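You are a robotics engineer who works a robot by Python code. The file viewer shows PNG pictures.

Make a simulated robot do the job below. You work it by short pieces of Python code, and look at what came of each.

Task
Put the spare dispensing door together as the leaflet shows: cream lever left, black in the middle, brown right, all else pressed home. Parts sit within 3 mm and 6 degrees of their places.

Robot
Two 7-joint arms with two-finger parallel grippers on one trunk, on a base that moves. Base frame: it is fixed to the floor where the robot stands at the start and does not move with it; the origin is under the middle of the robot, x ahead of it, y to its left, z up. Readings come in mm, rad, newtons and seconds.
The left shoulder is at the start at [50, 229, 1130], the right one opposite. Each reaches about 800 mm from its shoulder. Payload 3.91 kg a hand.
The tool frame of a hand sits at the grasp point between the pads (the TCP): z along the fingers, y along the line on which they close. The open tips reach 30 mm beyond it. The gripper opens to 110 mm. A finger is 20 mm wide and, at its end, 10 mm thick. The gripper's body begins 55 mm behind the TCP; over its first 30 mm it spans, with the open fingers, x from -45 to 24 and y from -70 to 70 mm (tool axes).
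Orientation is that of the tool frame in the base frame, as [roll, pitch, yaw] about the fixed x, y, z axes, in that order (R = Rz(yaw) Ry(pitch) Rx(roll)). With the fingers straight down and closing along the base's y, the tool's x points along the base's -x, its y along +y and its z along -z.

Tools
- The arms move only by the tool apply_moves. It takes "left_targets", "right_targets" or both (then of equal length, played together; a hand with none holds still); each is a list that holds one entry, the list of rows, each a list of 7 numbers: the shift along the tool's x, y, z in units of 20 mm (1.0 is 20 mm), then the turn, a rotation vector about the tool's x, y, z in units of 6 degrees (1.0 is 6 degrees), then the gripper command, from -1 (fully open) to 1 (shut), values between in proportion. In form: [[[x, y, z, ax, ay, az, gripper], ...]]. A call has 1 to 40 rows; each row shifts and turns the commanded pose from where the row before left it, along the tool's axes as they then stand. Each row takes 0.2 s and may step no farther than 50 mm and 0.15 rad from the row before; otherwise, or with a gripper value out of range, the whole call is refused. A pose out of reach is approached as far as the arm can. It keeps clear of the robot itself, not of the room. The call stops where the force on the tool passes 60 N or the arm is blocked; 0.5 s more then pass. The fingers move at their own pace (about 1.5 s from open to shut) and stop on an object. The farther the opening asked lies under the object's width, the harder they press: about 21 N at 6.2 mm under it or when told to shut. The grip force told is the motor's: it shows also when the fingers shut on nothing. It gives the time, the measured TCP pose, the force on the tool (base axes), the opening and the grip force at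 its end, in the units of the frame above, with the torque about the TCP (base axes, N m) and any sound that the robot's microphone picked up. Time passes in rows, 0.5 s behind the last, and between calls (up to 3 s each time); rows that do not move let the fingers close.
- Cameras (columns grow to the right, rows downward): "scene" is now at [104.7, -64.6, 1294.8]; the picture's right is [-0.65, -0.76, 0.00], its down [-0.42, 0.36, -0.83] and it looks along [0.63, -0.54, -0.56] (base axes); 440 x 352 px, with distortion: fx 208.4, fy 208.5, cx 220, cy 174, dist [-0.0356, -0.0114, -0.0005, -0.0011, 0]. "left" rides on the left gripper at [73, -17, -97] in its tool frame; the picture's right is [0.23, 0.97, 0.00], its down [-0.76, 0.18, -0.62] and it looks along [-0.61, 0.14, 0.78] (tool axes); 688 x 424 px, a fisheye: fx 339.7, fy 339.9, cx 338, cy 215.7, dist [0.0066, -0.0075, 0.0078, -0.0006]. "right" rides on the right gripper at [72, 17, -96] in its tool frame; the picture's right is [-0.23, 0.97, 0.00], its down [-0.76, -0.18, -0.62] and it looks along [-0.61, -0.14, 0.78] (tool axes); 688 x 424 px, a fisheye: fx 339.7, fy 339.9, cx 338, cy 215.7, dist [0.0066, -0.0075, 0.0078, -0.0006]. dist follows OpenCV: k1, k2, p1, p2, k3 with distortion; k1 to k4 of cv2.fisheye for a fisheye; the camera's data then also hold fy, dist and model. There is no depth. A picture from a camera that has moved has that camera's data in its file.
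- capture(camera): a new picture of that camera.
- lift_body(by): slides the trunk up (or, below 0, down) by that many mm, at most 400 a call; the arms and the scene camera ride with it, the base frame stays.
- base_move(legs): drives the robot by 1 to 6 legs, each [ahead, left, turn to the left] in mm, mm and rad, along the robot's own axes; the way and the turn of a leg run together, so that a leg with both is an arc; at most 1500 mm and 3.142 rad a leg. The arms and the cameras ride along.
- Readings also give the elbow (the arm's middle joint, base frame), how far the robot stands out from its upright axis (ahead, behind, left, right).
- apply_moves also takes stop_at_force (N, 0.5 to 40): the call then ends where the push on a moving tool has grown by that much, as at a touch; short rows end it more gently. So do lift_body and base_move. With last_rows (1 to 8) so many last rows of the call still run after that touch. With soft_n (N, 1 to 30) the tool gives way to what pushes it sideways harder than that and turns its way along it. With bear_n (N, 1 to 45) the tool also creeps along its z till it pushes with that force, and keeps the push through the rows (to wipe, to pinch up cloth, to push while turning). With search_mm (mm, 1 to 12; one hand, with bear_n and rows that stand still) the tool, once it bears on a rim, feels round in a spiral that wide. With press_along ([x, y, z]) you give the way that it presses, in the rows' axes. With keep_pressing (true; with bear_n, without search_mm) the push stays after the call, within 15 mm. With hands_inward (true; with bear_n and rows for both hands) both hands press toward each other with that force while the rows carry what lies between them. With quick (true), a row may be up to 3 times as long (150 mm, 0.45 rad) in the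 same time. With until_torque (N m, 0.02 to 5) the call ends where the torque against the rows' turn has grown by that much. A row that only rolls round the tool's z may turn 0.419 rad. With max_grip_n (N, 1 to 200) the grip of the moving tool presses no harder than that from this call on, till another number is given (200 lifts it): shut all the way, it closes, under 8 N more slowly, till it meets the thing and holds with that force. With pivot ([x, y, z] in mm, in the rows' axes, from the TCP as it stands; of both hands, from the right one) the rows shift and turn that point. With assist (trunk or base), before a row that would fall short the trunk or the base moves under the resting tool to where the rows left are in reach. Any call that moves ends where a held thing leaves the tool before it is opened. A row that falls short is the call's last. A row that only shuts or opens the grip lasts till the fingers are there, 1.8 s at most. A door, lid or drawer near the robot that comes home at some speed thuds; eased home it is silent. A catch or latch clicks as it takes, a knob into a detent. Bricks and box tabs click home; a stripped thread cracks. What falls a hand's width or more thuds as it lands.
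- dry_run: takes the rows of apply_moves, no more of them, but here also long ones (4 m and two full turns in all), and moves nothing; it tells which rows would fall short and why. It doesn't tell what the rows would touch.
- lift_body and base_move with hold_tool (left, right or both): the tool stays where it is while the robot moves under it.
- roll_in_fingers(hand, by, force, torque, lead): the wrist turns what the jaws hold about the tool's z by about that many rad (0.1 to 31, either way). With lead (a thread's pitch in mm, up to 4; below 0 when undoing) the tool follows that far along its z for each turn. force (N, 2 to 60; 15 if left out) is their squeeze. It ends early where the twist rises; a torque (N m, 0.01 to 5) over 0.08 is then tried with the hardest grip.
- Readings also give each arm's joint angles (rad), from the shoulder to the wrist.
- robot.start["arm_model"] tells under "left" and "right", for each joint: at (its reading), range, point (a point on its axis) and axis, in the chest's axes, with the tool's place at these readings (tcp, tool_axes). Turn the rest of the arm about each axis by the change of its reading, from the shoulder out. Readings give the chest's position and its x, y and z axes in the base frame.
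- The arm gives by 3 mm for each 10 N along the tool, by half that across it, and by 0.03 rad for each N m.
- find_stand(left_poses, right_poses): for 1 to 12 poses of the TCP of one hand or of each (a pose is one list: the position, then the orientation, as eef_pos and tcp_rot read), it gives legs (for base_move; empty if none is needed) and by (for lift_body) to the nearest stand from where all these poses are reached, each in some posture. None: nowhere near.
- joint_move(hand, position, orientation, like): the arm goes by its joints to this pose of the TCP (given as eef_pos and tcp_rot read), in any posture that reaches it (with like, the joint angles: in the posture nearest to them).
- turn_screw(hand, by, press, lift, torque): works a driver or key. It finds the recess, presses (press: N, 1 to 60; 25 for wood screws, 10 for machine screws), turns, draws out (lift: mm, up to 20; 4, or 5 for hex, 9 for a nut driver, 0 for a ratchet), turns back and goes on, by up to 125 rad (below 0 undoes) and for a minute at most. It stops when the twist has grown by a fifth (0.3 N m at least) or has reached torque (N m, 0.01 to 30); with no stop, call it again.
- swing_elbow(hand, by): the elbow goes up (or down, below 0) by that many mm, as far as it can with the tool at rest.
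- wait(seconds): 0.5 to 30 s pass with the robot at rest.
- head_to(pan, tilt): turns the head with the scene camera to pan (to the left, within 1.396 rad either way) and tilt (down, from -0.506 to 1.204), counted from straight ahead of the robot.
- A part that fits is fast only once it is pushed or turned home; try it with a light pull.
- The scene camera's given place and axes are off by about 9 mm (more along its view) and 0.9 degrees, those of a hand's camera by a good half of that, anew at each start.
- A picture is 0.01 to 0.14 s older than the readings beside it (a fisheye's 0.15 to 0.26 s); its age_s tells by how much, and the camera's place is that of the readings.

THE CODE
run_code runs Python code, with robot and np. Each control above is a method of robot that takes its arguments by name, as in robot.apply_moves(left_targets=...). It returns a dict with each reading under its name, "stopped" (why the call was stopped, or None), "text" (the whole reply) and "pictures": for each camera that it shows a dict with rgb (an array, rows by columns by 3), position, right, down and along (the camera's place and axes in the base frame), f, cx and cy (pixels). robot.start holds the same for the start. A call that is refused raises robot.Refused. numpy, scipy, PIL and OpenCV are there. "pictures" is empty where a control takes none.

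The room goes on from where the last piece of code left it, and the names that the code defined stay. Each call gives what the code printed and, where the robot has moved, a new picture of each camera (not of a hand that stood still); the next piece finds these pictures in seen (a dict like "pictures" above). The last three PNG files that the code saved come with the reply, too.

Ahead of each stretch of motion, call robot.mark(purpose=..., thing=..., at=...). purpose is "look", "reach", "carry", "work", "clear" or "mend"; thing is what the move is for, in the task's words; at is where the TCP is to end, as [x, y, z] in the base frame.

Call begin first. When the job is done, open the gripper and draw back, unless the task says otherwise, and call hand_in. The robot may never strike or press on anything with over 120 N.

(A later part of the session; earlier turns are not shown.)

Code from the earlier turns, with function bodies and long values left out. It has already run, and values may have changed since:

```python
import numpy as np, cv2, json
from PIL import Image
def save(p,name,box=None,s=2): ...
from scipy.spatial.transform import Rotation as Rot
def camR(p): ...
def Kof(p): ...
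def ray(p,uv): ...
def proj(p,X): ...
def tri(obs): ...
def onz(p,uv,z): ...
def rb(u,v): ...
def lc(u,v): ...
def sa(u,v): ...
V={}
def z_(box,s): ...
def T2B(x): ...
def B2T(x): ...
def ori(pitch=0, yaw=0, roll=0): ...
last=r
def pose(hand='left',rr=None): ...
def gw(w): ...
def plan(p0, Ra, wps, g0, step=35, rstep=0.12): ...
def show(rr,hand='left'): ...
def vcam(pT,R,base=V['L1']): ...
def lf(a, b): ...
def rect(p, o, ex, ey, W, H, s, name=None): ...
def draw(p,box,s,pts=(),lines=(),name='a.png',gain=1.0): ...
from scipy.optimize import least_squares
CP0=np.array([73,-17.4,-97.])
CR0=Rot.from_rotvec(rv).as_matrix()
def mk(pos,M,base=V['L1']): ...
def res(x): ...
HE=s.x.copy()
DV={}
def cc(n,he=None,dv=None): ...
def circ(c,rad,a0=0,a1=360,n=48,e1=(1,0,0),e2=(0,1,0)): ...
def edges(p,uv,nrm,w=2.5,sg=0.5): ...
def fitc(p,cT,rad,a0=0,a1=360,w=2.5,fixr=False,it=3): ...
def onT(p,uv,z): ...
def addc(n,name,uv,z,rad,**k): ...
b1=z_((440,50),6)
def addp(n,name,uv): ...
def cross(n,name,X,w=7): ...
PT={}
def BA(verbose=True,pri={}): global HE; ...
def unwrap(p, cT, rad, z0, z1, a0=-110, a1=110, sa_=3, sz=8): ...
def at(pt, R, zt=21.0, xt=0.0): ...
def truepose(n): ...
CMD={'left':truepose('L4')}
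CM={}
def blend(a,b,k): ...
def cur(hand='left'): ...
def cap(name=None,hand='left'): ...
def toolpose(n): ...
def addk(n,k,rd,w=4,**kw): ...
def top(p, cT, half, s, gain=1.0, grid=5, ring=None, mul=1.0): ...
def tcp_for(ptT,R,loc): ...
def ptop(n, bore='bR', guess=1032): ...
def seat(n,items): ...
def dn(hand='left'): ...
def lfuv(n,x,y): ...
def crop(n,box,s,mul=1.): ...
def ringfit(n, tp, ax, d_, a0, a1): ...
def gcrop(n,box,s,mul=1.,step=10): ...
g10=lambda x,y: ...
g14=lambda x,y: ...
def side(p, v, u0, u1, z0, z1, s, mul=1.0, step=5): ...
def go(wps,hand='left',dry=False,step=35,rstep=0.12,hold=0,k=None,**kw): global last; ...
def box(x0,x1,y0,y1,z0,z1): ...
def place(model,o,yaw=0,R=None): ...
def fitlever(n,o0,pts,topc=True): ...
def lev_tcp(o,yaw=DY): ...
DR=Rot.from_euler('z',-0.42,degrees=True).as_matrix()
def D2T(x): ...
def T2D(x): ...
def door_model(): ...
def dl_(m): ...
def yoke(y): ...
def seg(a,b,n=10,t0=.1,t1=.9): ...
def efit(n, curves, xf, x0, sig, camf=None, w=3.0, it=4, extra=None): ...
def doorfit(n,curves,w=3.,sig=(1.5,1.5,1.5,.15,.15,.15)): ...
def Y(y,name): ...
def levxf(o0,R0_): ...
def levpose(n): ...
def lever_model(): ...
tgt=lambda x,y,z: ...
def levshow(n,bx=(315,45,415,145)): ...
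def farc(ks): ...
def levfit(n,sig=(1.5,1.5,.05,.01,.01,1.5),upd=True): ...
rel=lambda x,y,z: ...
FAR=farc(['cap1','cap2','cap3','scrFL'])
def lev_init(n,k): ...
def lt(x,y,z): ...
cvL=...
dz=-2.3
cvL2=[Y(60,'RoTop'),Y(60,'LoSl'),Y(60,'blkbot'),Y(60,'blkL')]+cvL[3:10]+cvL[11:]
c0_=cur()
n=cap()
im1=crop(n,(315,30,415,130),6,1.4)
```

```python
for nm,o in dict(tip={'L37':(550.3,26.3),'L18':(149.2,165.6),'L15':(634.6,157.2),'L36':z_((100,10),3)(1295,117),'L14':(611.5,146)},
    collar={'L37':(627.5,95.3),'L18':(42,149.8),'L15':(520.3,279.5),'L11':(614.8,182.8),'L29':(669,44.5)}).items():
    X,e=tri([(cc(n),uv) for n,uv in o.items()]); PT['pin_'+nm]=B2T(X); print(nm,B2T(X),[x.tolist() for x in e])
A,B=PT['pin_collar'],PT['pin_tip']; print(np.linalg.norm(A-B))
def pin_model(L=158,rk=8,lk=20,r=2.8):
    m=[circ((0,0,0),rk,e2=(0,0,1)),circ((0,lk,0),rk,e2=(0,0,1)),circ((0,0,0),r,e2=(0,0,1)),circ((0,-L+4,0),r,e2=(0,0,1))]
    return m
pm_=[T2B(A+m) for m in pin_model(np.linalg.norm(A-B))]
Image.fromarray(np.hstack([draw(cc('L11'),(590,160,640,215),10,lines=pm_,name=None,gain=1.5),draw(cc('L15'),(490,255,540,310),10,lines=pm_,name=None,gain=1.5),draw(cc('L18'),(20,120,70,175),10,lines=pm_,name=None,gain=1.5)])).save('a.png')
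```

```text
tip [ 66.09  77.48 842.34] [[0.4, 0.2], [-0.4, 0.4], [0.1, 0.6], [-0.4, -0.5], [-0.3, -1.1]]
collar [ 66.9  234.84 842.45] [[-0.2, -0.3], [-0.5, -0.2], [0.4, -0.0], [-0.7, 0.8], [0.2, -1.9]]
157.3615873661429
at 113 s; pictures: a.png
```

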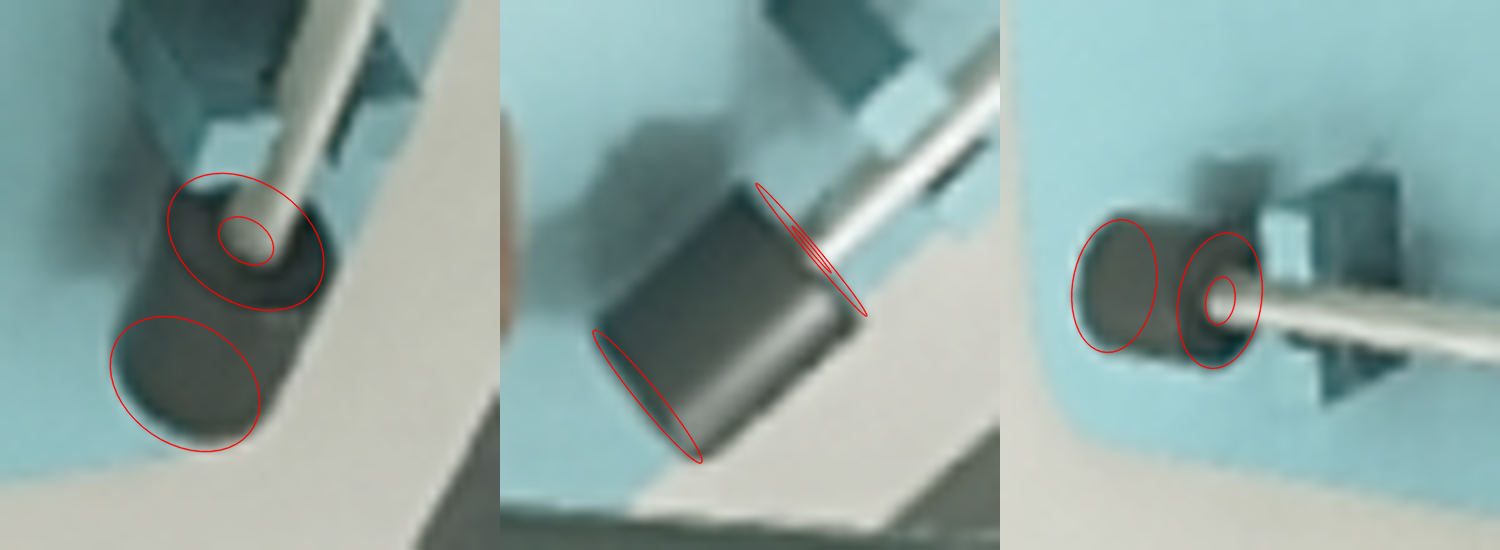

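```python
def eul(R): return Rot.from_matrix(R).as_euler('xyz').tolist()
c0_=cur()
for b in (60,70,75):
    o=ori(b,-90.3); g=at((66.9,249,842.3),o,zt=21)
    h=at(D2T((-34,72+170+14,10.3)),o,zt=21); e=at(D2T((-34,86,10.3)),o,zt=21)
    print(b,g,h,e)
    d=go([(c0_+[-14,0,48],None),((80,100,1120),ori(40,-20)),((67,270,980),ori(b-8,-70)),(g+[0,0,40],o),(g,o),(g+[0,0,60],o),(h,o),(e,o)],dry=True,step=150,rstep=.4)
    f=robot.find_stand(left_poses=[[*T2B(x).tolist(),*eul(o)] for x in (g,h,e)]); print(f['text'])
    q=mk(*( (lambda P_,R_:(P_+R_@(CP0+HE[:3]),R_@Rot.from_rotvec(np.radians(HE[3:])).as_matrix()@CR0))(T2B(h),o)))
    print('tip px',proj(q,T2B(D2T((-34,72,10.3)))),'finger corners',proj(q,T2B(h)+np.array([[10,-8.5,30],[10,-18.5,30],[10,8.5,30]])@o.T).tolist())
```

```text
60 [ 67.   267.19 852.8 ] [ 117.77  111.83 1019.7 ] [ 116.53  -58.17 1019.7 ]
13 rows; left hand would fall short: row 4, 5, 6, 7, 8, 9, 10, 11, 12, 13 (row 4: joint 7 at its end (1 is at the shoulder); short by 24.0 mm and 0.087 rad; another posture of the arm reaches the last pose; with assist the robot looks for a place from which the rows are in reach)
legs: [[0.0, 75.0, 0.0]]
by: -100.0
tip px [325.12 170.12] finger corners [[342.76939800719026, 145.295804355342], [318.9606499738088, 140.6130591915528], [382.1829481153537, 153.56909671872026]]
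70 [ 67.   268.73 849.48] [ 117.78  113.38 1016.38] [ 116.53  -56.62 1016.38]
13 rows; left hand would fall short: row 4, 5, 6, 7, 8, 9, 10, 11, 12, 13 (row 4: joint 7 at its end (1 is at the shoulder); short by 22.0 mm and 0.105 rad; another posture of the arm reaches the last pose; with assist the robot looks for a place from which the rows are in reach)
legs: [[0.0, 150.0, 0.0]]
by: 0.0
tip px [331.79 136.81] finger corners [[342.7693980071899, 145.29580435534174], [318.96064997380876, 140.61305919155257], [382.18294811535344, 153.56909671871998]]
75 [ 67.01 269.28 847.74] [ 117.78  113.93 1014.64] [ 116.54  -56.07 1014.64]
13 rows; left hand would fall short: row 4, 5, 6, 7, 8, 9, 10, 11, 12, 13 (row 4: joint 7 at its end (1 is at the shoulder); short by 23.0 mm and 0.105 rad; another posture of the arm reaches the last pose; with assist the robot looks for a place from which the rows are in reach)
legs: [[75.0, 150.0, 0.0]]
by: 0.0
tip px [335.34 120.17] finger corners [[342.76939800719003, 145.29580435534206], [318.9606499738088, 140.6130591915529], [382.18294811535355, 153.5690967187203]]
at 113 s; pictures: scene
```

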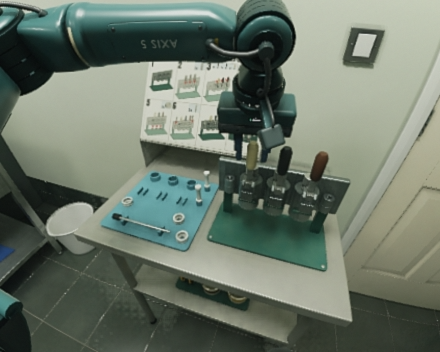

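```python
AM=robot.start['arm_model']
def fk(q,hand='left',pts=False):
    m=AM[hand]; R=np.eye(3); t=np.zeros(3); P_=[];Ax=[]
    for i in range(7):
        a=np.array(m['axis'][i]); p=np.array(m['point'][i]); P_.append(R@p+t); Ax.append(R@a)
        Ri=Rot.from_rotvec(a/np.linalg.norm(a)*(q[i]-m['at'][i])).as_matrix()
        t=R@(p-Ri@p)+t; R=R@Ri
    out=(R@np.array(m['tcp'])+t,R@np.array(m['tool_axes']).T)
    return out+(np.array(P_),np.array(Ax)) if pts else out
LIM=np.array(AM['left']['range'])
def chest(rr=None,shift=(0,0,0)):
    rr=rr or last; A=np.array(rr['chest axes']).T; return np.array(rr['chest position'])+A@np.array(shift,float),A
cp,cA=chest(); p_,R_=fk(last['left_joint angles']); print(B2T(cp+cA@p_),B2T(last['left_eef_pos']))
def ik(pT,R,q0,shift=(0,0,0),center=0.0,iters=80):
    cp,cA=chest(shift=shift); pt=cA.T@(T2B(pT)-cp); Rg=cA.T@R; q=np.array(q0,float); mid=LIM.mean(1); hw=(LIM[:,1]-LIM[:,0])/2
    for i in range(iters):
        p,Rq,P_,Ax=fk(q,pts=True); e=np.r_[(pt-p)/300,Rot.from_matrix(Rg@Rq.T).as_rotvec()]
        J=np.vstack([np.cross(Ax,p-P_).T/300,Ax.T]); Jp=J.T@np.linalg.inv(J@J.T+1e-4*np.eye(6))
        dq=Jp@e
        if center and i<iters-10: dq+=(np.eye(7)-Jp@J)@(-center*((q-mid)/hw)**7/hw)
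        dq*=min(1,.3/max(1e-9,abs(dq).max())); q=np.clip(q+dq,LIM[:,0],LIM[:,1])
        if not center and np.linalg.norm(e)<1e-4: break
    p,Rq,P_,Ax=fk(q,pts=True)
    return q,np.linalg.norm(np.r_[(pt-p)/300,Rot.from_matrix(Rg@Rq.T).as_rotvec()]),B2T(cp+P_@cA.T)
def sols(pT,R,shift=(0,0,0),N=24):
    rng=np.random.default_rng(0); out=[]
    for i in range(N):
        q,e,P_=ik(pT,R,rng.uniform(LIM[:,0],LIM[:,1]),shift,center=.5)
        if e<2e-3 and not any(abs(q-o[0]).max()<.4 for o in out): out.append((q,np.minimum(q-LIM[:,0],LIM[:,1]-q).min(),P_[3]))
    return sorted(out,key=lambda o:-o[1])
o=ori(73,-90.3); g=at((66.9,249,842.3),o,zt=21); h=at(D2T((-34,72+170+14,10.3)),o,zt=21); e=at(D2T((-34,86,10.3)),o,zt=21)
for sh in ((0,150,0),(0,220,0),(0,220,-100)):
    for nm,x in (('g',g),('e',e)):
        print(sh,nm); 
        for s_ in sols(x,o,sh,12)[:4]: print('    ',s_[0],round(s_[1],2),s_[2].round())
```

```text
[ 116.02 -102.94 1096.56] [ 115.66 -101.63 1096.8 ]
(0, 150, 0) g
     [ 1.    1.17 -1.55  1.38 -0.29  1.23  1.1 ] 0.78 [-186.  491. 1059.]
     [ 0.27  0.85 -0.28  1.38  2.16 -1.53 -1.63] 0.48 [-231.  443.  938.]
     [1.63 0.14 2.52 1.38 1.46 1.92 0.16] 0.05 [   4.  271. 1136.]
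     [ 1.64  0.15  2.53  1.38 -1.69 -1.91 -2.99] 0.02 [   4.  274. 1138.]
(0, 150, 0) e
     [ 0.93  0.47 -0.9   1.7   1.84 -0.92 -0.8 ] 0.81 [-68. 341. 974.]
     [ 1.94  0.45 -2.28  1.7  -2.48 -0.56 -2.16] 0.28 [ -31.  337. 1225.]
(0, 220, 0) g
     [ 1.01  1.11 -1.56  1.53 -0.31  1.02  1.16] 0.98 [-173.  553. 1051.]
     [ 0.25  0.75 -0.3   1.53  2.04 -1.41 -1.51] 0.6 [-230.  490.  914.]
     [ 1.66 -0.05  2.55  1.53  1.58  1.87  0.14] 0.02 [   8.  284. 1147.]
     [ 1.63  0.95 -2.47  1.53 -2.86 -1.02 -2.4 ] 0.0 [-115.  531. 1129.]
(0, 220, 0) e
     [ 1.07  0.34 -1.1   1.61  1.83 -0.76 -0.75] 0.74 [-37. 373. 999.]
     [ 1.89  0.27 -2.21  1.61 -2.38 -0.47 -2.18] 0.36 [ -11.  354. 1218.]
(0, 220, -100) g
     [ 0.93  1.22 -1.2   1.73 -0.48  1.07  1.51] 0.79 [-201.  569.  966.]
     [ 0.32  0.84 -0.22  1.73  2.11 -1.41 -1.25] 0.6 [-220.  511.  840.]
     [-1.01  2.26  0.28  1.73  0.47  1.06  0.76] 0.14 [-124.  521. 1124.]
     [ 1.98 -0.04  2.57  1.73 -1.72 -1.86 -2.94] 0.0 [ -11.  286. 1143.]
(0, 220, -100) e
     [ 1.31  0.35 -1.11  1.62  1.91 -0.78 -0.57] 0.75 [-13. 375. 967.]
     [ 2.15  0.26 -2.23  1.62 -2.39 -0.54 -1.94] 0.33 [ -42.  351. 1189.]
at 113 s; pictures: none, as the robot has not moved
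```

```python
SH=(0,175,0)
def hand_pts(p,R):
    b=[[x,y,z] for x in (-45,24) for y in (-70,70) for z in (-55,-85)]+[[x,y,30] for x in (-10,10) for y in (-35,35)]+[[x,y,z] for x in (50,100) for y in (-48,5) for z in (-80,-135)]+[[0,0,-190]]
    return B2T(p+np.array(b,float)@R.T)
q0=np.array(last['left_joint angles']); q0=ik(cur()+[-14,0,48],CMD['left'][1],q0)[0]
oP=ori(73,-90.3); g=at((66.9,249,842.3),oP,zt=21)
pre=g+[0,10,75]
q1,e_,P_=ik(pre,oP,[1.0,1.15,-1.55,1.45,-0.3,1.1,1.1],SH); print(q0,q1,e_)
cp,cA=chest(shift=SH)
for t in np.linspace(0,1,11):
    p,R,P_,Ax=fk(q0+(q1-q0)*t,pts=True); H=hand_pts(cp+cA@p,cA@R)
    print(round(t,1),B2T(cp+cA@p).round(),'min',H.min(0).round(),'max',H.max(0).round(),'elbow',B2T(cp+cA@P_[3]).round())
q=q1
for nm,x in (('g',g),('up',g+[20,0,100]),('h',h),('e',e)):
    q,e_,P_=ik(x,oP,q,SH,center=.3); print(nm,q,round(e_,4),P_[3].round())
H=hand_pts(T2B(g),oP); print(H.round())
```

```text
[ 2.12  0.43 -1.61  1.75 -1.39  1.61 -1.7 ] [ 1.14  1.27 -1.53  1.58 -0.32  1.18  1.29] 6.989214768126988e-11
0.0 [  99.   72. 1146.] min [ -41.   -3. 1114.] max [ 132.  146. 1324.] elbow [ -55.  351. 1286.]
0.1 [  98.   87. 1114.] min [ -13.    1. 1078.] max [ 161.  176. 1301.] elbow [ -51.  375. 1257.]
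0.2 [  95.  102. 1086.] min [  24.   11. 1050.] max [ 177.  195. 1272.] elbow [ -52.  398. 1227.]
0.3 [  90.  116. 1060.] min [  24.   38. 1027.] max [ 179.  202. 1238.] elbow [ -58.  420. 1199.]
0.4 [  86.  132. 1037.] min [ 22.  78. 997.] max [ 184.  217. 1201.] elbow [ -69.  440. 1172.]
0.5 [  82.  148. 1017.] min [ 19. 110. 971.] max [ 219.  258. 1162.] elbow [ -84.  460. 1148.]
0.6 [ 78. 167. 997.] min [ 32. 123. 951.] max [ 226.  299. 1121.] elbow [-103.  477. 1127.]
0.7 [ 76. 190. 979.] min [ 40. 144. 932.] max [ 211.  340. 1093.] elbow [-126.  493. 1110.]
0.8 [ 74. 215. 961.] min [ 11. 171. 902.] max [ 186.  381. 1071.] elbow [-150.  507. 1098.]
0.9 [ 71. 245. 942.] min [ -4. 205. 866.] max [ 155.  421. 1037.] elbow [-177.  519. 1091.]
1.0 [ 67. 279. 923.] min [ -3. 247. 851.] max [137. 461. 991.] elbow [-203.  529. 1089.]
g [ 0.94  1.15 -1.47  1.44 -0.33  1.16  1.15] 0.0 [-186.  514. 1051.]
up [ 1.1   1.22 -1.38  1.56 -0.38  1.2   1.41] 0.0 [-193.  524. 1082.]
h [ 1.29  0.96 -1.39  1.72 -0.53  0.87  1.79] 0.0 [-116.  482. 1083.]
e [ 1.42  0.55 -1.57  1.67 -0.64  0.51  1.99] 0.0 [ -31.  386. 1094.]
[[ -3. 309. 908.]
 [ -3. 338. 916.]
 [137. 308. 908.]
 [137. 337. 916.]
 [ -3. 329. 842.]
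 [ -3. 358. 850.]
 [137. 328. 842.]
 [137. 357. 850.]
 [ 32. 238. 849.]
 [102. 237. 849.]
 [ 32. 244. 830.]
 [102. 243. 830.]
 [ 19. 360. 824.]
 [ 20. 413. 840.]
 [ 72. 360. 824.]
 [ 73. 413. 840.]
 [ 20. 375. 776.]
 [ 20. 428. 792.]
 [ 73. 375. 776.]
 [ 73. 427. 792.]
 [ 68. 451. 904.]]
at 113 s; pictures: none, as the robot has not moved
```

```python
print(B2T(tri([(cc('L36'),(668,103)),(cc('L16'),(46,164)),(cc('L1'),b1(1074,321))])[0]))
c0_=cur()
rr=go([(c0_+[-14,0,48],None,gw(46),25)])
robot.mark(purpose="reach",thing="pivot pin",at=T2B(g).round().tolist())
last=robot.base_move(legs=[[0,175,0]]); show(last); print(last['robot x, y, heading'],B2T(last['chest position']))
CMD['left']=pose('left')
q1,e_,P_=ik(pre,oP,q1); print(q1,e_)
last=robot.joint_move(hand='left',position=T2B(pre).tolist(),orientation=eul(oP),like=q1.tolist()); show(last); print(last['left_joint angles'])
CMD['left']=blend((T2B(pre),oP),pose('left'),.3)
n=cap(); CM.pop(n,None); Image.fromarray(gcrop(n,(200,20,520,280),4,1.2,20)).save('a.png')
```

```text
[ -4.15 343.55 816.9 ]
t 114.0 stop: None | T [  99.56 -102.53 1145.7 ] z [0.344, 0.032, -0.939] y [-0.141, 0.99, -0.017] | F(T) [-0.47 -0.19 -0.1 ] M [0.   0.   0.02] w 46.5 gf 0.0
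   > left joints allow a turn about the tool's z of: [1.222, -5.236]
   err [-1.97  0.41 -0.17] [-0.07  0.11  0.11] q [2.131, 0.426, -1.623, 1.756, -1.386, 1.597, -1.689] 2 rows
t 116.2 stop: None | T [  97.96   68.85 1145.7 ] z [0.343, 0.034, -0.939] y [-0.14, 0.99, -0.016] | F(T) [-0.02  0.1   0.  ] M [ 0.01 -0.03  0.  ] w 46.5 gf 0.0
[70.4, -470.2, -0.168] [-348.68    3.63 1136.2 ]
[ 1.14  1.27 -1.53  1.56 -0.32  1.2   1.28] 2.6629175952461593e-11
t 120.1 stop: None | T [ 66.32 279.59 923.  ] z [-0.004, -0.955, -0.295] y [1.0, -0.004, -0.002] | F(T) [-0.09 -0.63  0.  ] M [-0.    0.01  0.04] w 46.5 gf 0.0
[1.101, 1.267, -1.484, 1.564, -0.333, 1.194, 1.293]
L40 tool [ 66.88 279.46 922.92] cmd [ 66.8  279.23 923.31]
at 120 s; pictures: scene, right, left, a.png
```

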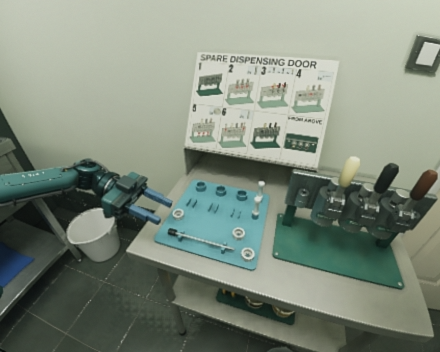

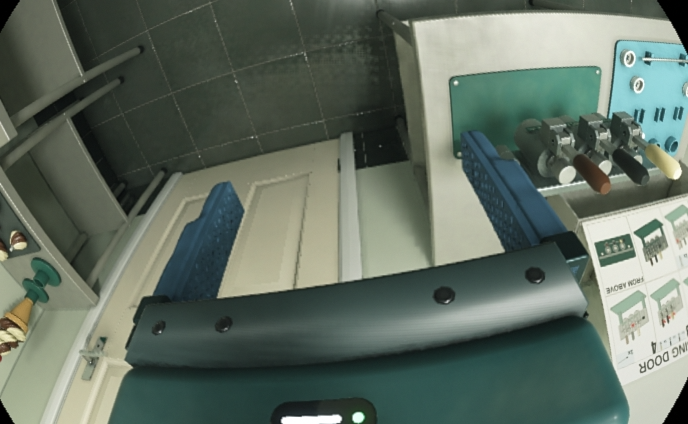

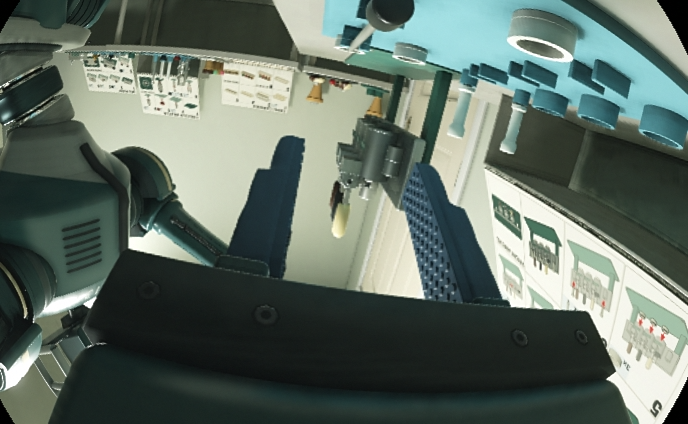

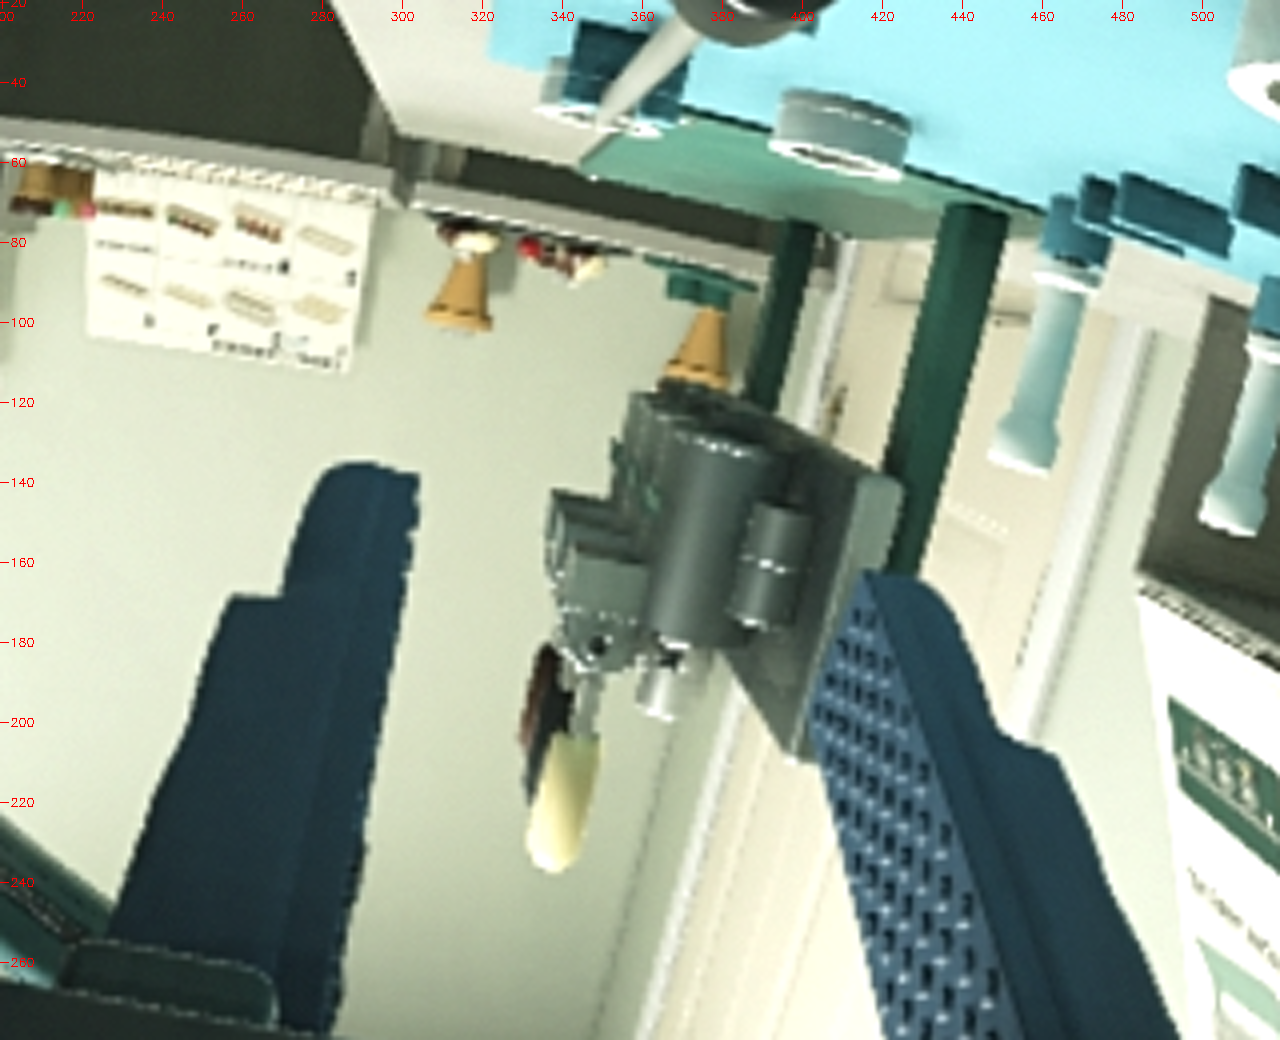

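```python
def capc(k,a0=0,a1=345): return T2D(circ(PT[k],15.65,a0,a1,24))
knob=lambda y,a0=0,a1=345:T2D(circ(PT['pin_collar']+[0,y,0],8.3,a0,a1,20,e2=(0,0,1)))
LS=[capc('cap3'),capc('cap2'),T2D(circ(PT['plugF'],8.9,-60,60,8)),T2D(circ(PT['plugB'],8.9,-60,60,8)),knob(19,-20,200),
    seg((-49,72,-22),(-49,72,0)),seg((37,143,-70),(37,143,10)),T2D(seg(PT['pin_collar']+[-2.9,-20,0],PT['pin_tip']+[-2.9,10,0])),T2D(seg(PT['pin_collar']+[2.9,-20,0],PT['pin_tip']+[2.9,10,0]))]
draw(cc('L40'),(310,0,610,250),5,lines=dl_(LS+yoke(60)[-2:]+[circ((0,60,z),24.9) for z in (0,-76)]),name='a.png',gain=1.3);
```

```text
at 120 s; pictures: a.png
```

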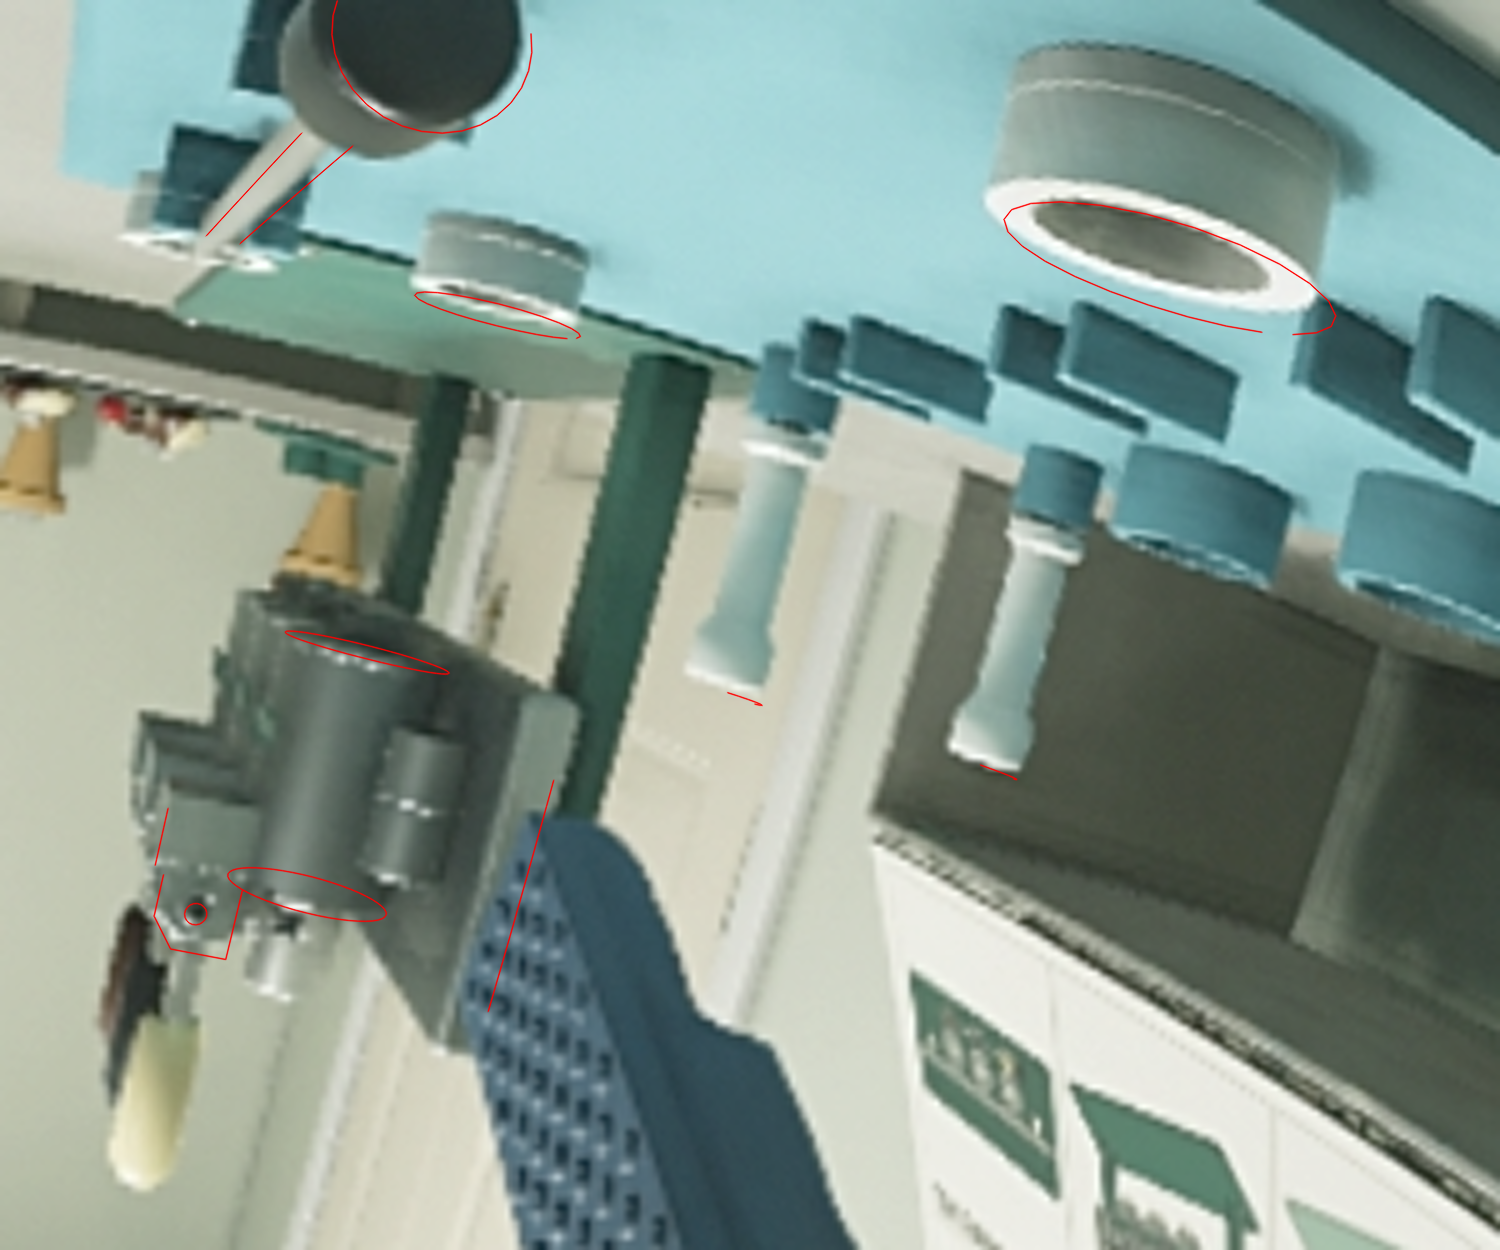

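```python
def ptfit(n,pairs,sig=(3,3,3,.2,.2,.2),px=.6):
    X=T2B([a for a,b in pairs]); U=np.array([b for a,b in pairs],float)
    f=lambda d:np.r_[((proj(cc(n,dv=d),X)-U)/px).ravel(),d/np.array(sig)]
    s_=least_squares(f,np.zeros(6),loss='soft_l1',f_scale=1.5); DV[n]=s_.x; print(n,'dv',s_.x,'res',(s_.fun[:-6]*px).round(1))
a40=z_((310,0),5)
ptfit('L40',[(PT['cap3'],a40(1152,244)),(PT['cap2'],a40(497,305)),(PT['pin_collar']+[0,19,0],a40(424,24)),(D2T((-34,72,10.3)),a40(197,914)),(PT['plugF'],a40(724,679)),(PT['plugB'],a40(988,757)),(PT['pin_tip'],a40(200,250))])
print(B2T(truepose('L40')[0]),B2T(cc('L40')['position']))
def front(p,y,x0,x1,z0,z1,s,mul=1.5,step=5):
    im=np.ascontiguousarray(np.clip(rect(p,D2T((x0,y,z1)),DR[:,0],(0,0,-1),x1-x0,z1-z0,s)*float(mul),0,255).astype(np.uint8))
    for x in np.arange(np.ceil(x0/step)*step,x1,step):
        for z in np.arange(np.ceil(z0/step)*step,z1,step): cv2.circle(im,(int((x-x0)*s),int((z1-z)*s)),1,(255,0,0),-1)
        if x%10==0: cv2.putText(im,'%d'%x,(int((x-x0)*s)-12,12),0,.4,(255,0,0),1)
    for z in np.arange(np.ceil(z0/10)*10,z1,10): cv2.putText(im,'%d'%z,(2,int((z1-z)*s)+4),0,.4,(255,0,0),1)
    return im
Image.fromarray(front(cc('L40'),60,-60,50,-110,45,7,1.8)).save('a.png')
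im=np.ascontiguousarray(rect(cc('L40'),(105,PT['cap3'][1],850),(1,0,0),(0,0,-1),60,35,18)); 
for z in range(820,850,5): cv2.line(im,(0,(850-z)*18),(1080,(850-z)*18),(255,0,0),1); cv2.putText(im,str(z),(2,(850-z)*18-2),0,.5,(255,0,0),1)
Image.fromarray(im).save('b.png')
```

```text
L40 dv [ 0.57  1.76  1.71  0.09 -0.42 -0.13] res [ 0.5  0.3 -0.5  0.5 -0.3 -0.4  0.4 -0.6 -0.3  0.8 -1.3 -0.3  1.5 -0.4]
[ 67.21 281.51 924.23] [ 44.   394.66 884.96]
at 120 s; pictures: a.png, b.png
```

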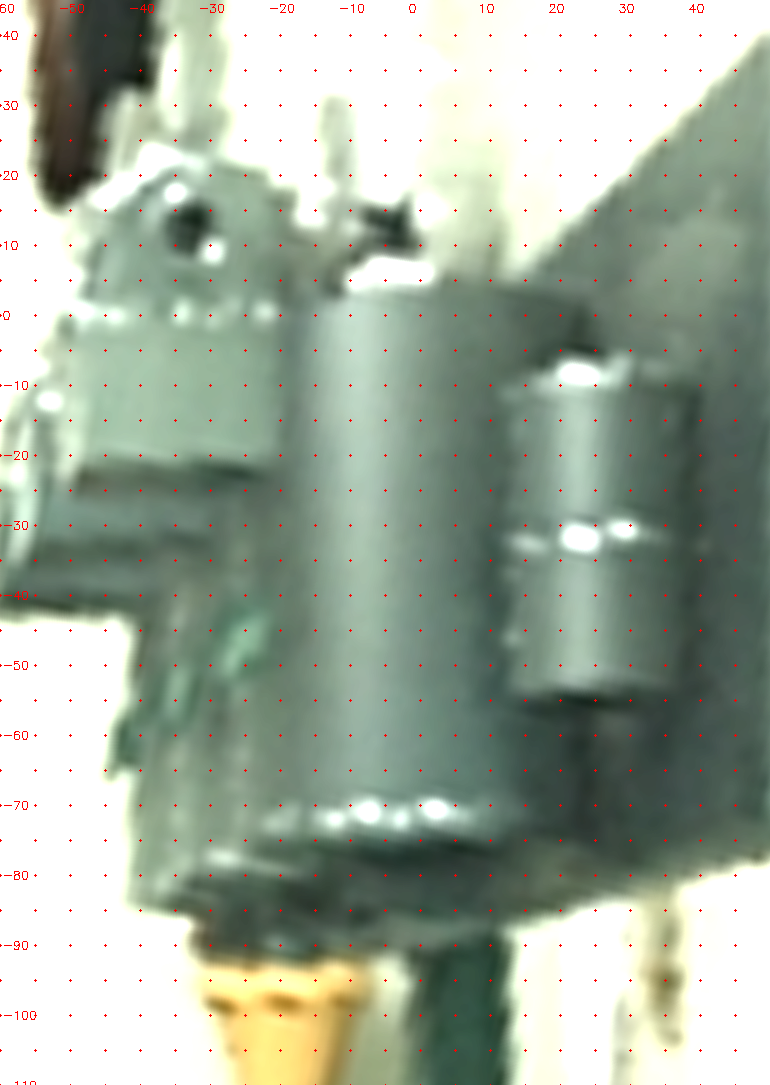

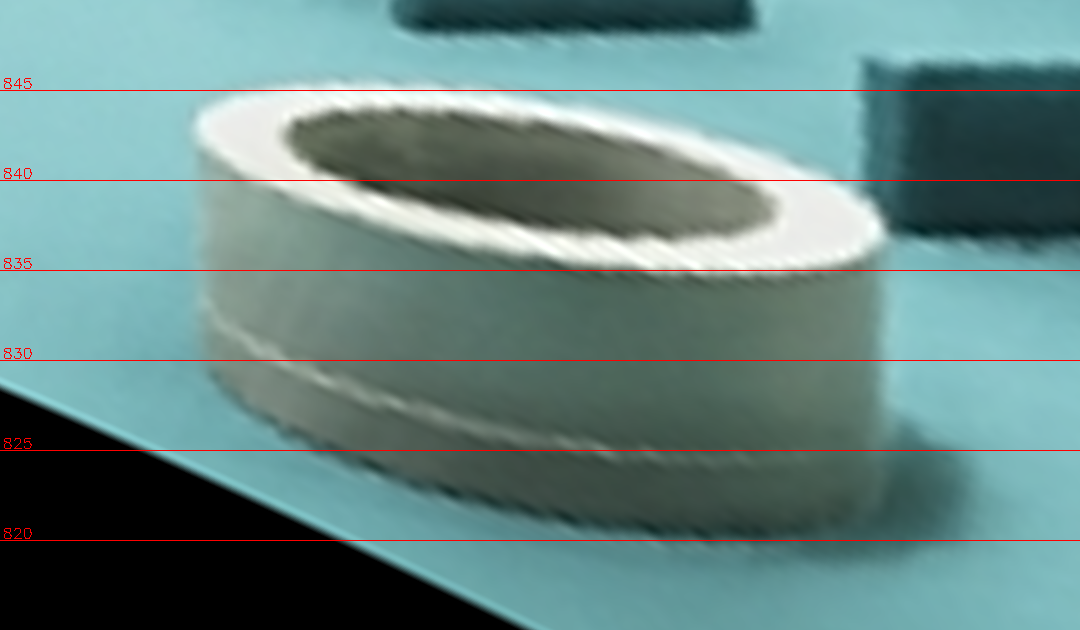

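```python
CMD['left']=(truepose('L40')[0],CMD['left'][1])
g=at((66.9,249.5,842.4),oP,zt=21,xt=3)
rr=go([(g+[0,3,45],oP,gw(40),18),(g+[0,0,26],oP,None,10)],hold=1,k=0)
n=cap(); CM.pop(n,None)
draw(cc(n),(270,30,620,230),4,lines=dl_([capc('cap3'),capc('cap2'),knob(19),knob(0)]+yoke(60)[-2:]+[circ((0,y,-75),24.9) for y in (60,)]),name='a.png',gain=1.3);
```

```text
t 121.3 stop: None | T [ 67.53 266.8  877.6 ] z [-0.004, -0.955, -0.295] y [1.0, -0.004, -0.002] | F(T) [-0.17  0.38  1.6 ] M [ 0.04 -0.   -0.03] w 40.1 gf 0.0
   > left joints allow a turn about the tool's z of: [4.538, -1.92]
   err [ 0.53 -1.91  0.19] [0.18 0.11 0.07] q [1.023, 1.201, -1.492, 1.511, -0.33, 1.155, 1.211] 5 rows
L41 tool [ 67.69 267.77 877.34] cmd [ 67.   268.71 877.41]
at 121 s; pictures: scene, left, a.png
```

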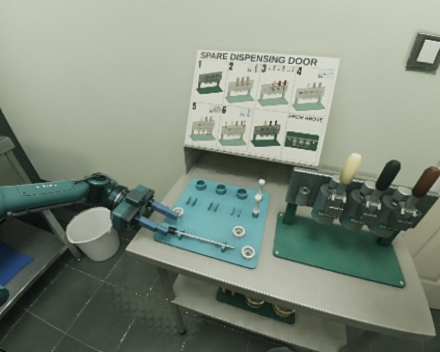

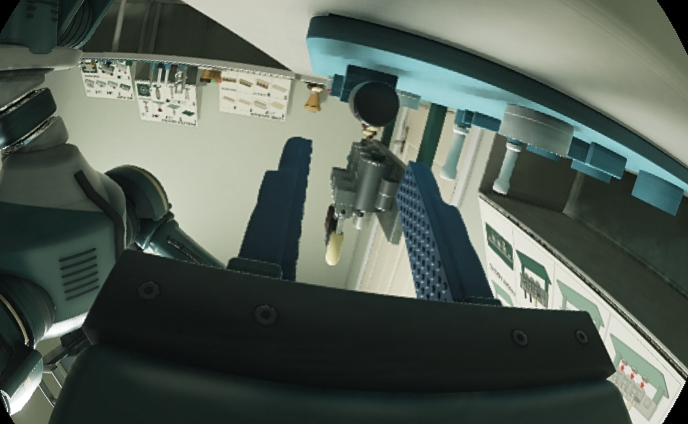

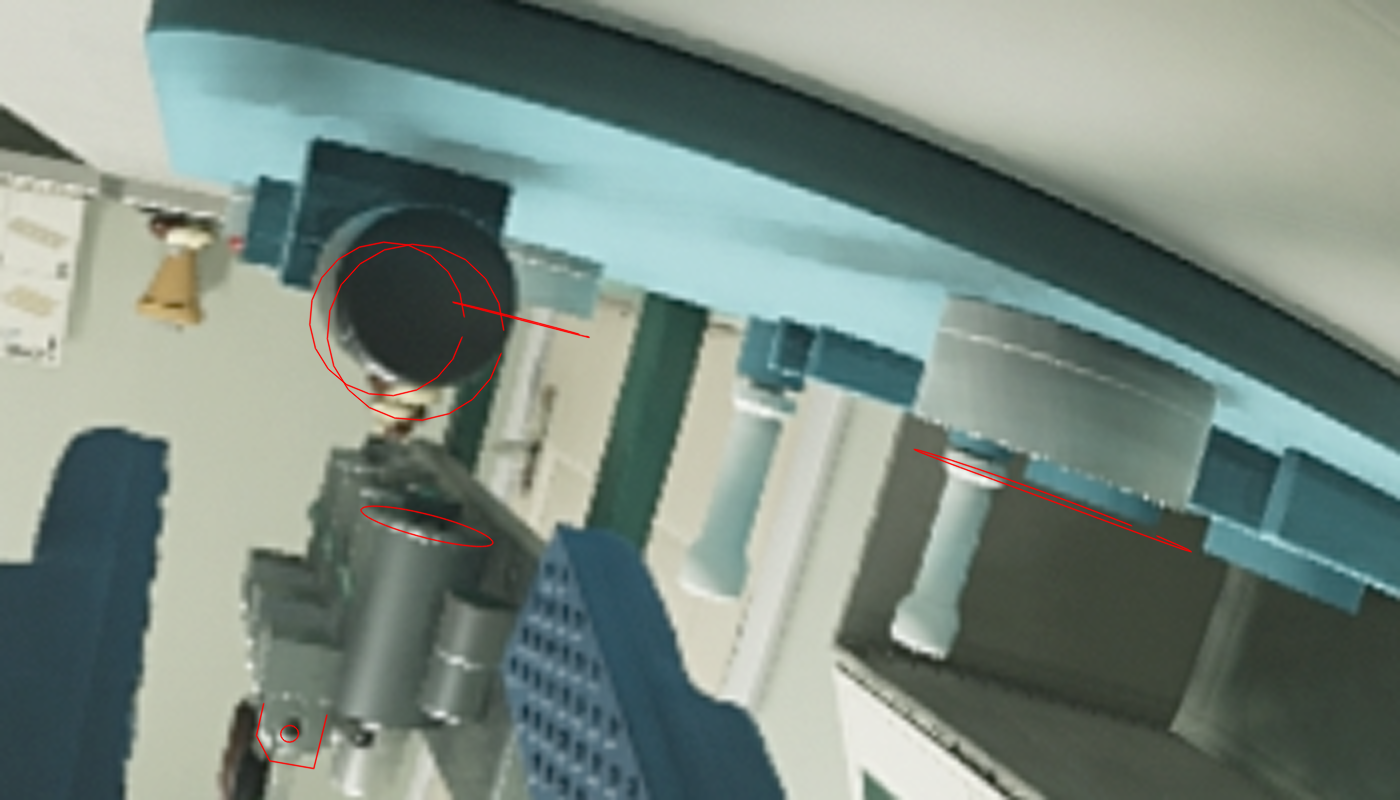

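```python
a41=z_((270,30),4)
ptfit('L41',[(PT['cap3'],a41(1052,460)),(PT['pin_collar']+[0,19,0],a41(425,295)),(D2T((-34,72,10.3)),a41(292,729)),(PT['plugF'],a41(710,589)),(PT['plugB'],a41(920,645)),(PT['cap2'],a41(527,300))])
print(B2T(truepose('L41')[0]),B2T(cc('L41')['position']))
V['S4']=robot.capture(camera='scene')['pictures']['scene']; S=V['S4']
pt,Rr=truepose('L41')
bx=[pt+a@Rr.T for a in box(-45,24,-70,70,-85,-55)]+[T2B(np.array([[-4,343.5,818],[300,343.5,818]])),T2B(np.array([[-4,343.5,818],[-4,200,818]]))]
a=draw(S,(90,170,200,270),7,lines=bx,pts=[cc('L41')['position'],T2B(PT['pin_collar'])],name=None,gain=1.3); b=draw(S,(90,170,200,270),7,name=None,gain=1.3)
Image.fromarray(np.hstack([a,b])).save('a.png')
save(V['S0'],'b.png',(250,0,350,95),8)
print(robot.wait(seconds=0.5)['text'])
```

```text
L41 dv [ 0.11  2.35  3.71  0.16  0.02 -0.19] res [ 0.4  0.3 -0.1 -0.3  0.5 -0.7 -0.3  0.3 -0.2 -1.4 -0.4  1.4]
[ 68.07 269.16 880.98] [ 44.74 382.3  841.73]
clock: 121.8
left_eef_pos: [528.6, -287.0, 877.8]
left_tcp_rot: [-3.135, 1.273, 1.393]
left_force: [0.0, -0.3, -0.1]
left_mean force: [-0.07, -0.01, 0.01]
left_moment: [0.0, 0.01, -0.01]
left_gripper_width: 40.1
left_grasp_force: 0.1
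left_joint angles: [1.025, 1.203, -1.492, 1.513, -0.33, 1.155, 1.213]
left_elbow: [318.3, 6.1, 1061.1]
right_eef_pos: [332.4, -994.1, 1222.9]
right_tcp_rot: [3.141, -0.001, 2.974]
right_force: [0.7, -0.2, 0.5]
right_mean force: [0.23, 0.04, 0.35]
right_moment: [0.02, 0.0, 0.0]
right_gripper_width: 110.0
right_grasp_force: 0.1
right_joint angles: [2.042, -0.134, 1.189, 1.491, 1.093, 2.009, 1.585]
right_elbow: [355.3, -727.6, 1277.8]
trunk travel left (down, up): [-350.0, 153.0]
robot x, y, heading: [70.5, -469.9, -0.168]
stands out: [477.0, 295.0, 568.0, 543.0]
chest position: [72.1, -469.2, 1130.7]
chest axes: [[0.986, -0.1668, 0.0], [0.1668, 0.986, 0.0], [0.0, 0.0, 1.0]]
head pan, tilt: [0.302, 0.651]
at 122 s; pictures: scene, a.png, b.png
```

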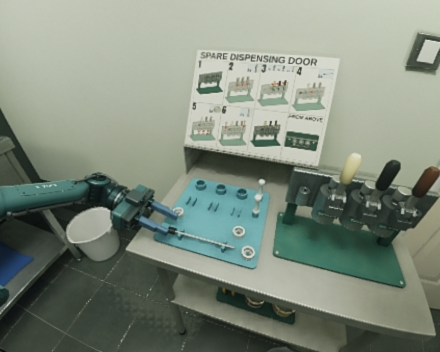

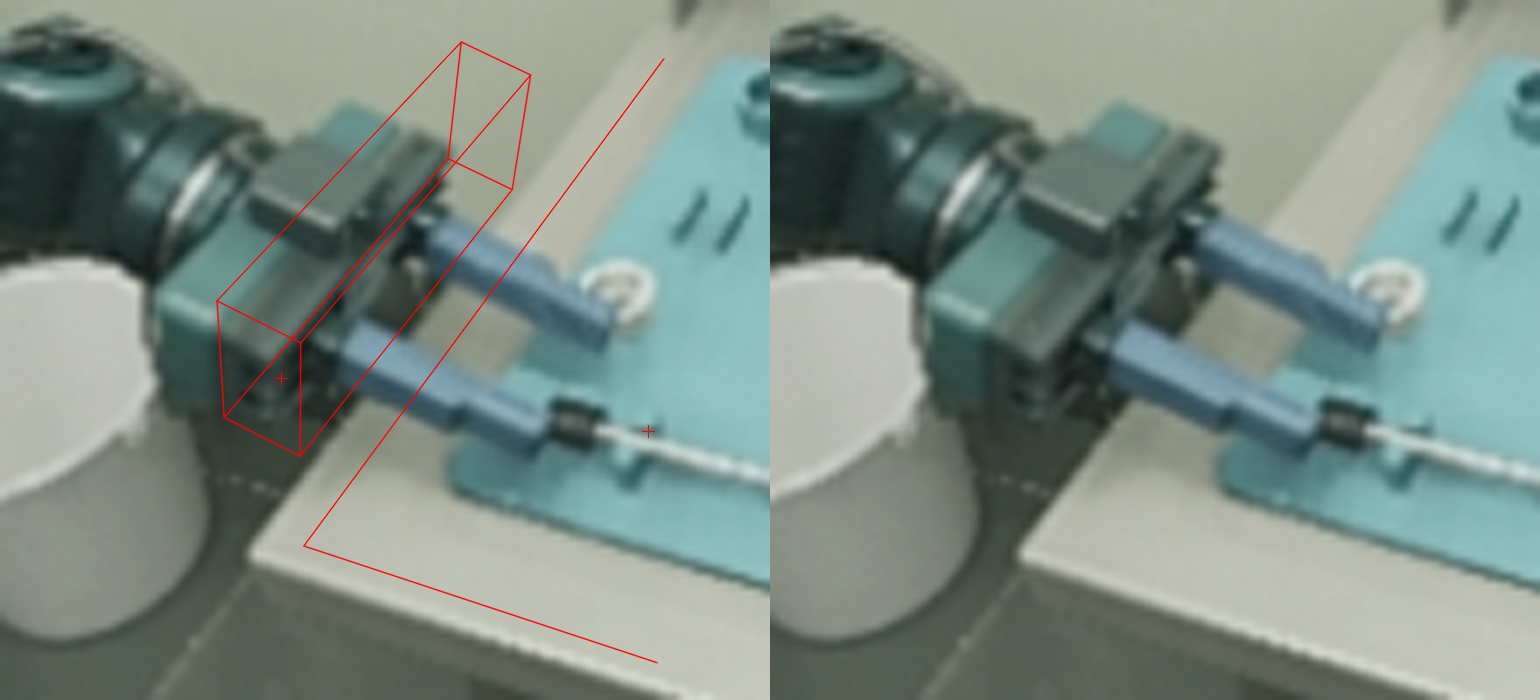

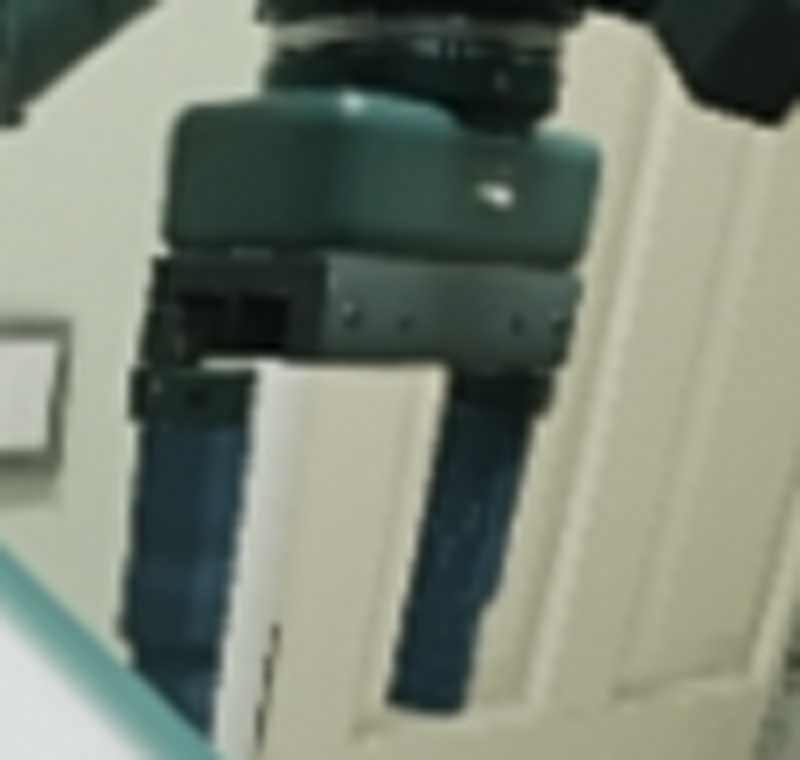

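```python
CMD['left']=(truepose('L41')[0],CMD['left'][1])
rr=go([(g+[0,0,0.5],oP,gw(34),5)],stop_at_force=5,k=0)
n=cap(); CM.pop(n,None); DV[n]=DV['L41'].copy()
draw(cc(n),(270,90,620,290),4,lines=dl_([knob(19),knob(0)]+yoke(60)[-2:]+[circ((0,y,-75),24.9) for y in (60,)]),name='a.png',gain=1.4);
```

```text
t 123.4 stop: None | T [ 66.58 267.54 847.5 ] z [-0.005, -0.956, -0.293] y [1.0, -0.004, -0.002] | F(T) [0.26 1.37 0.4 ] M [ 0.03 -0.    0.  ] w 34.1 gf 0.2
   > left joints allow a turn about the tool's z of: [4.363, -2.269]
   err [-0.42 -1.16 -4.41] [0.06 0.13 0.07] q [0.97, 1.159, -1.499, 1.45, -0.321, 1.157, 1.145] 6 rows
L42 tool [ 67.23 268.11 849.76] cmd [ 67.   268.71 851.91]
at 123 s; pictures: scene, left, a.png
```

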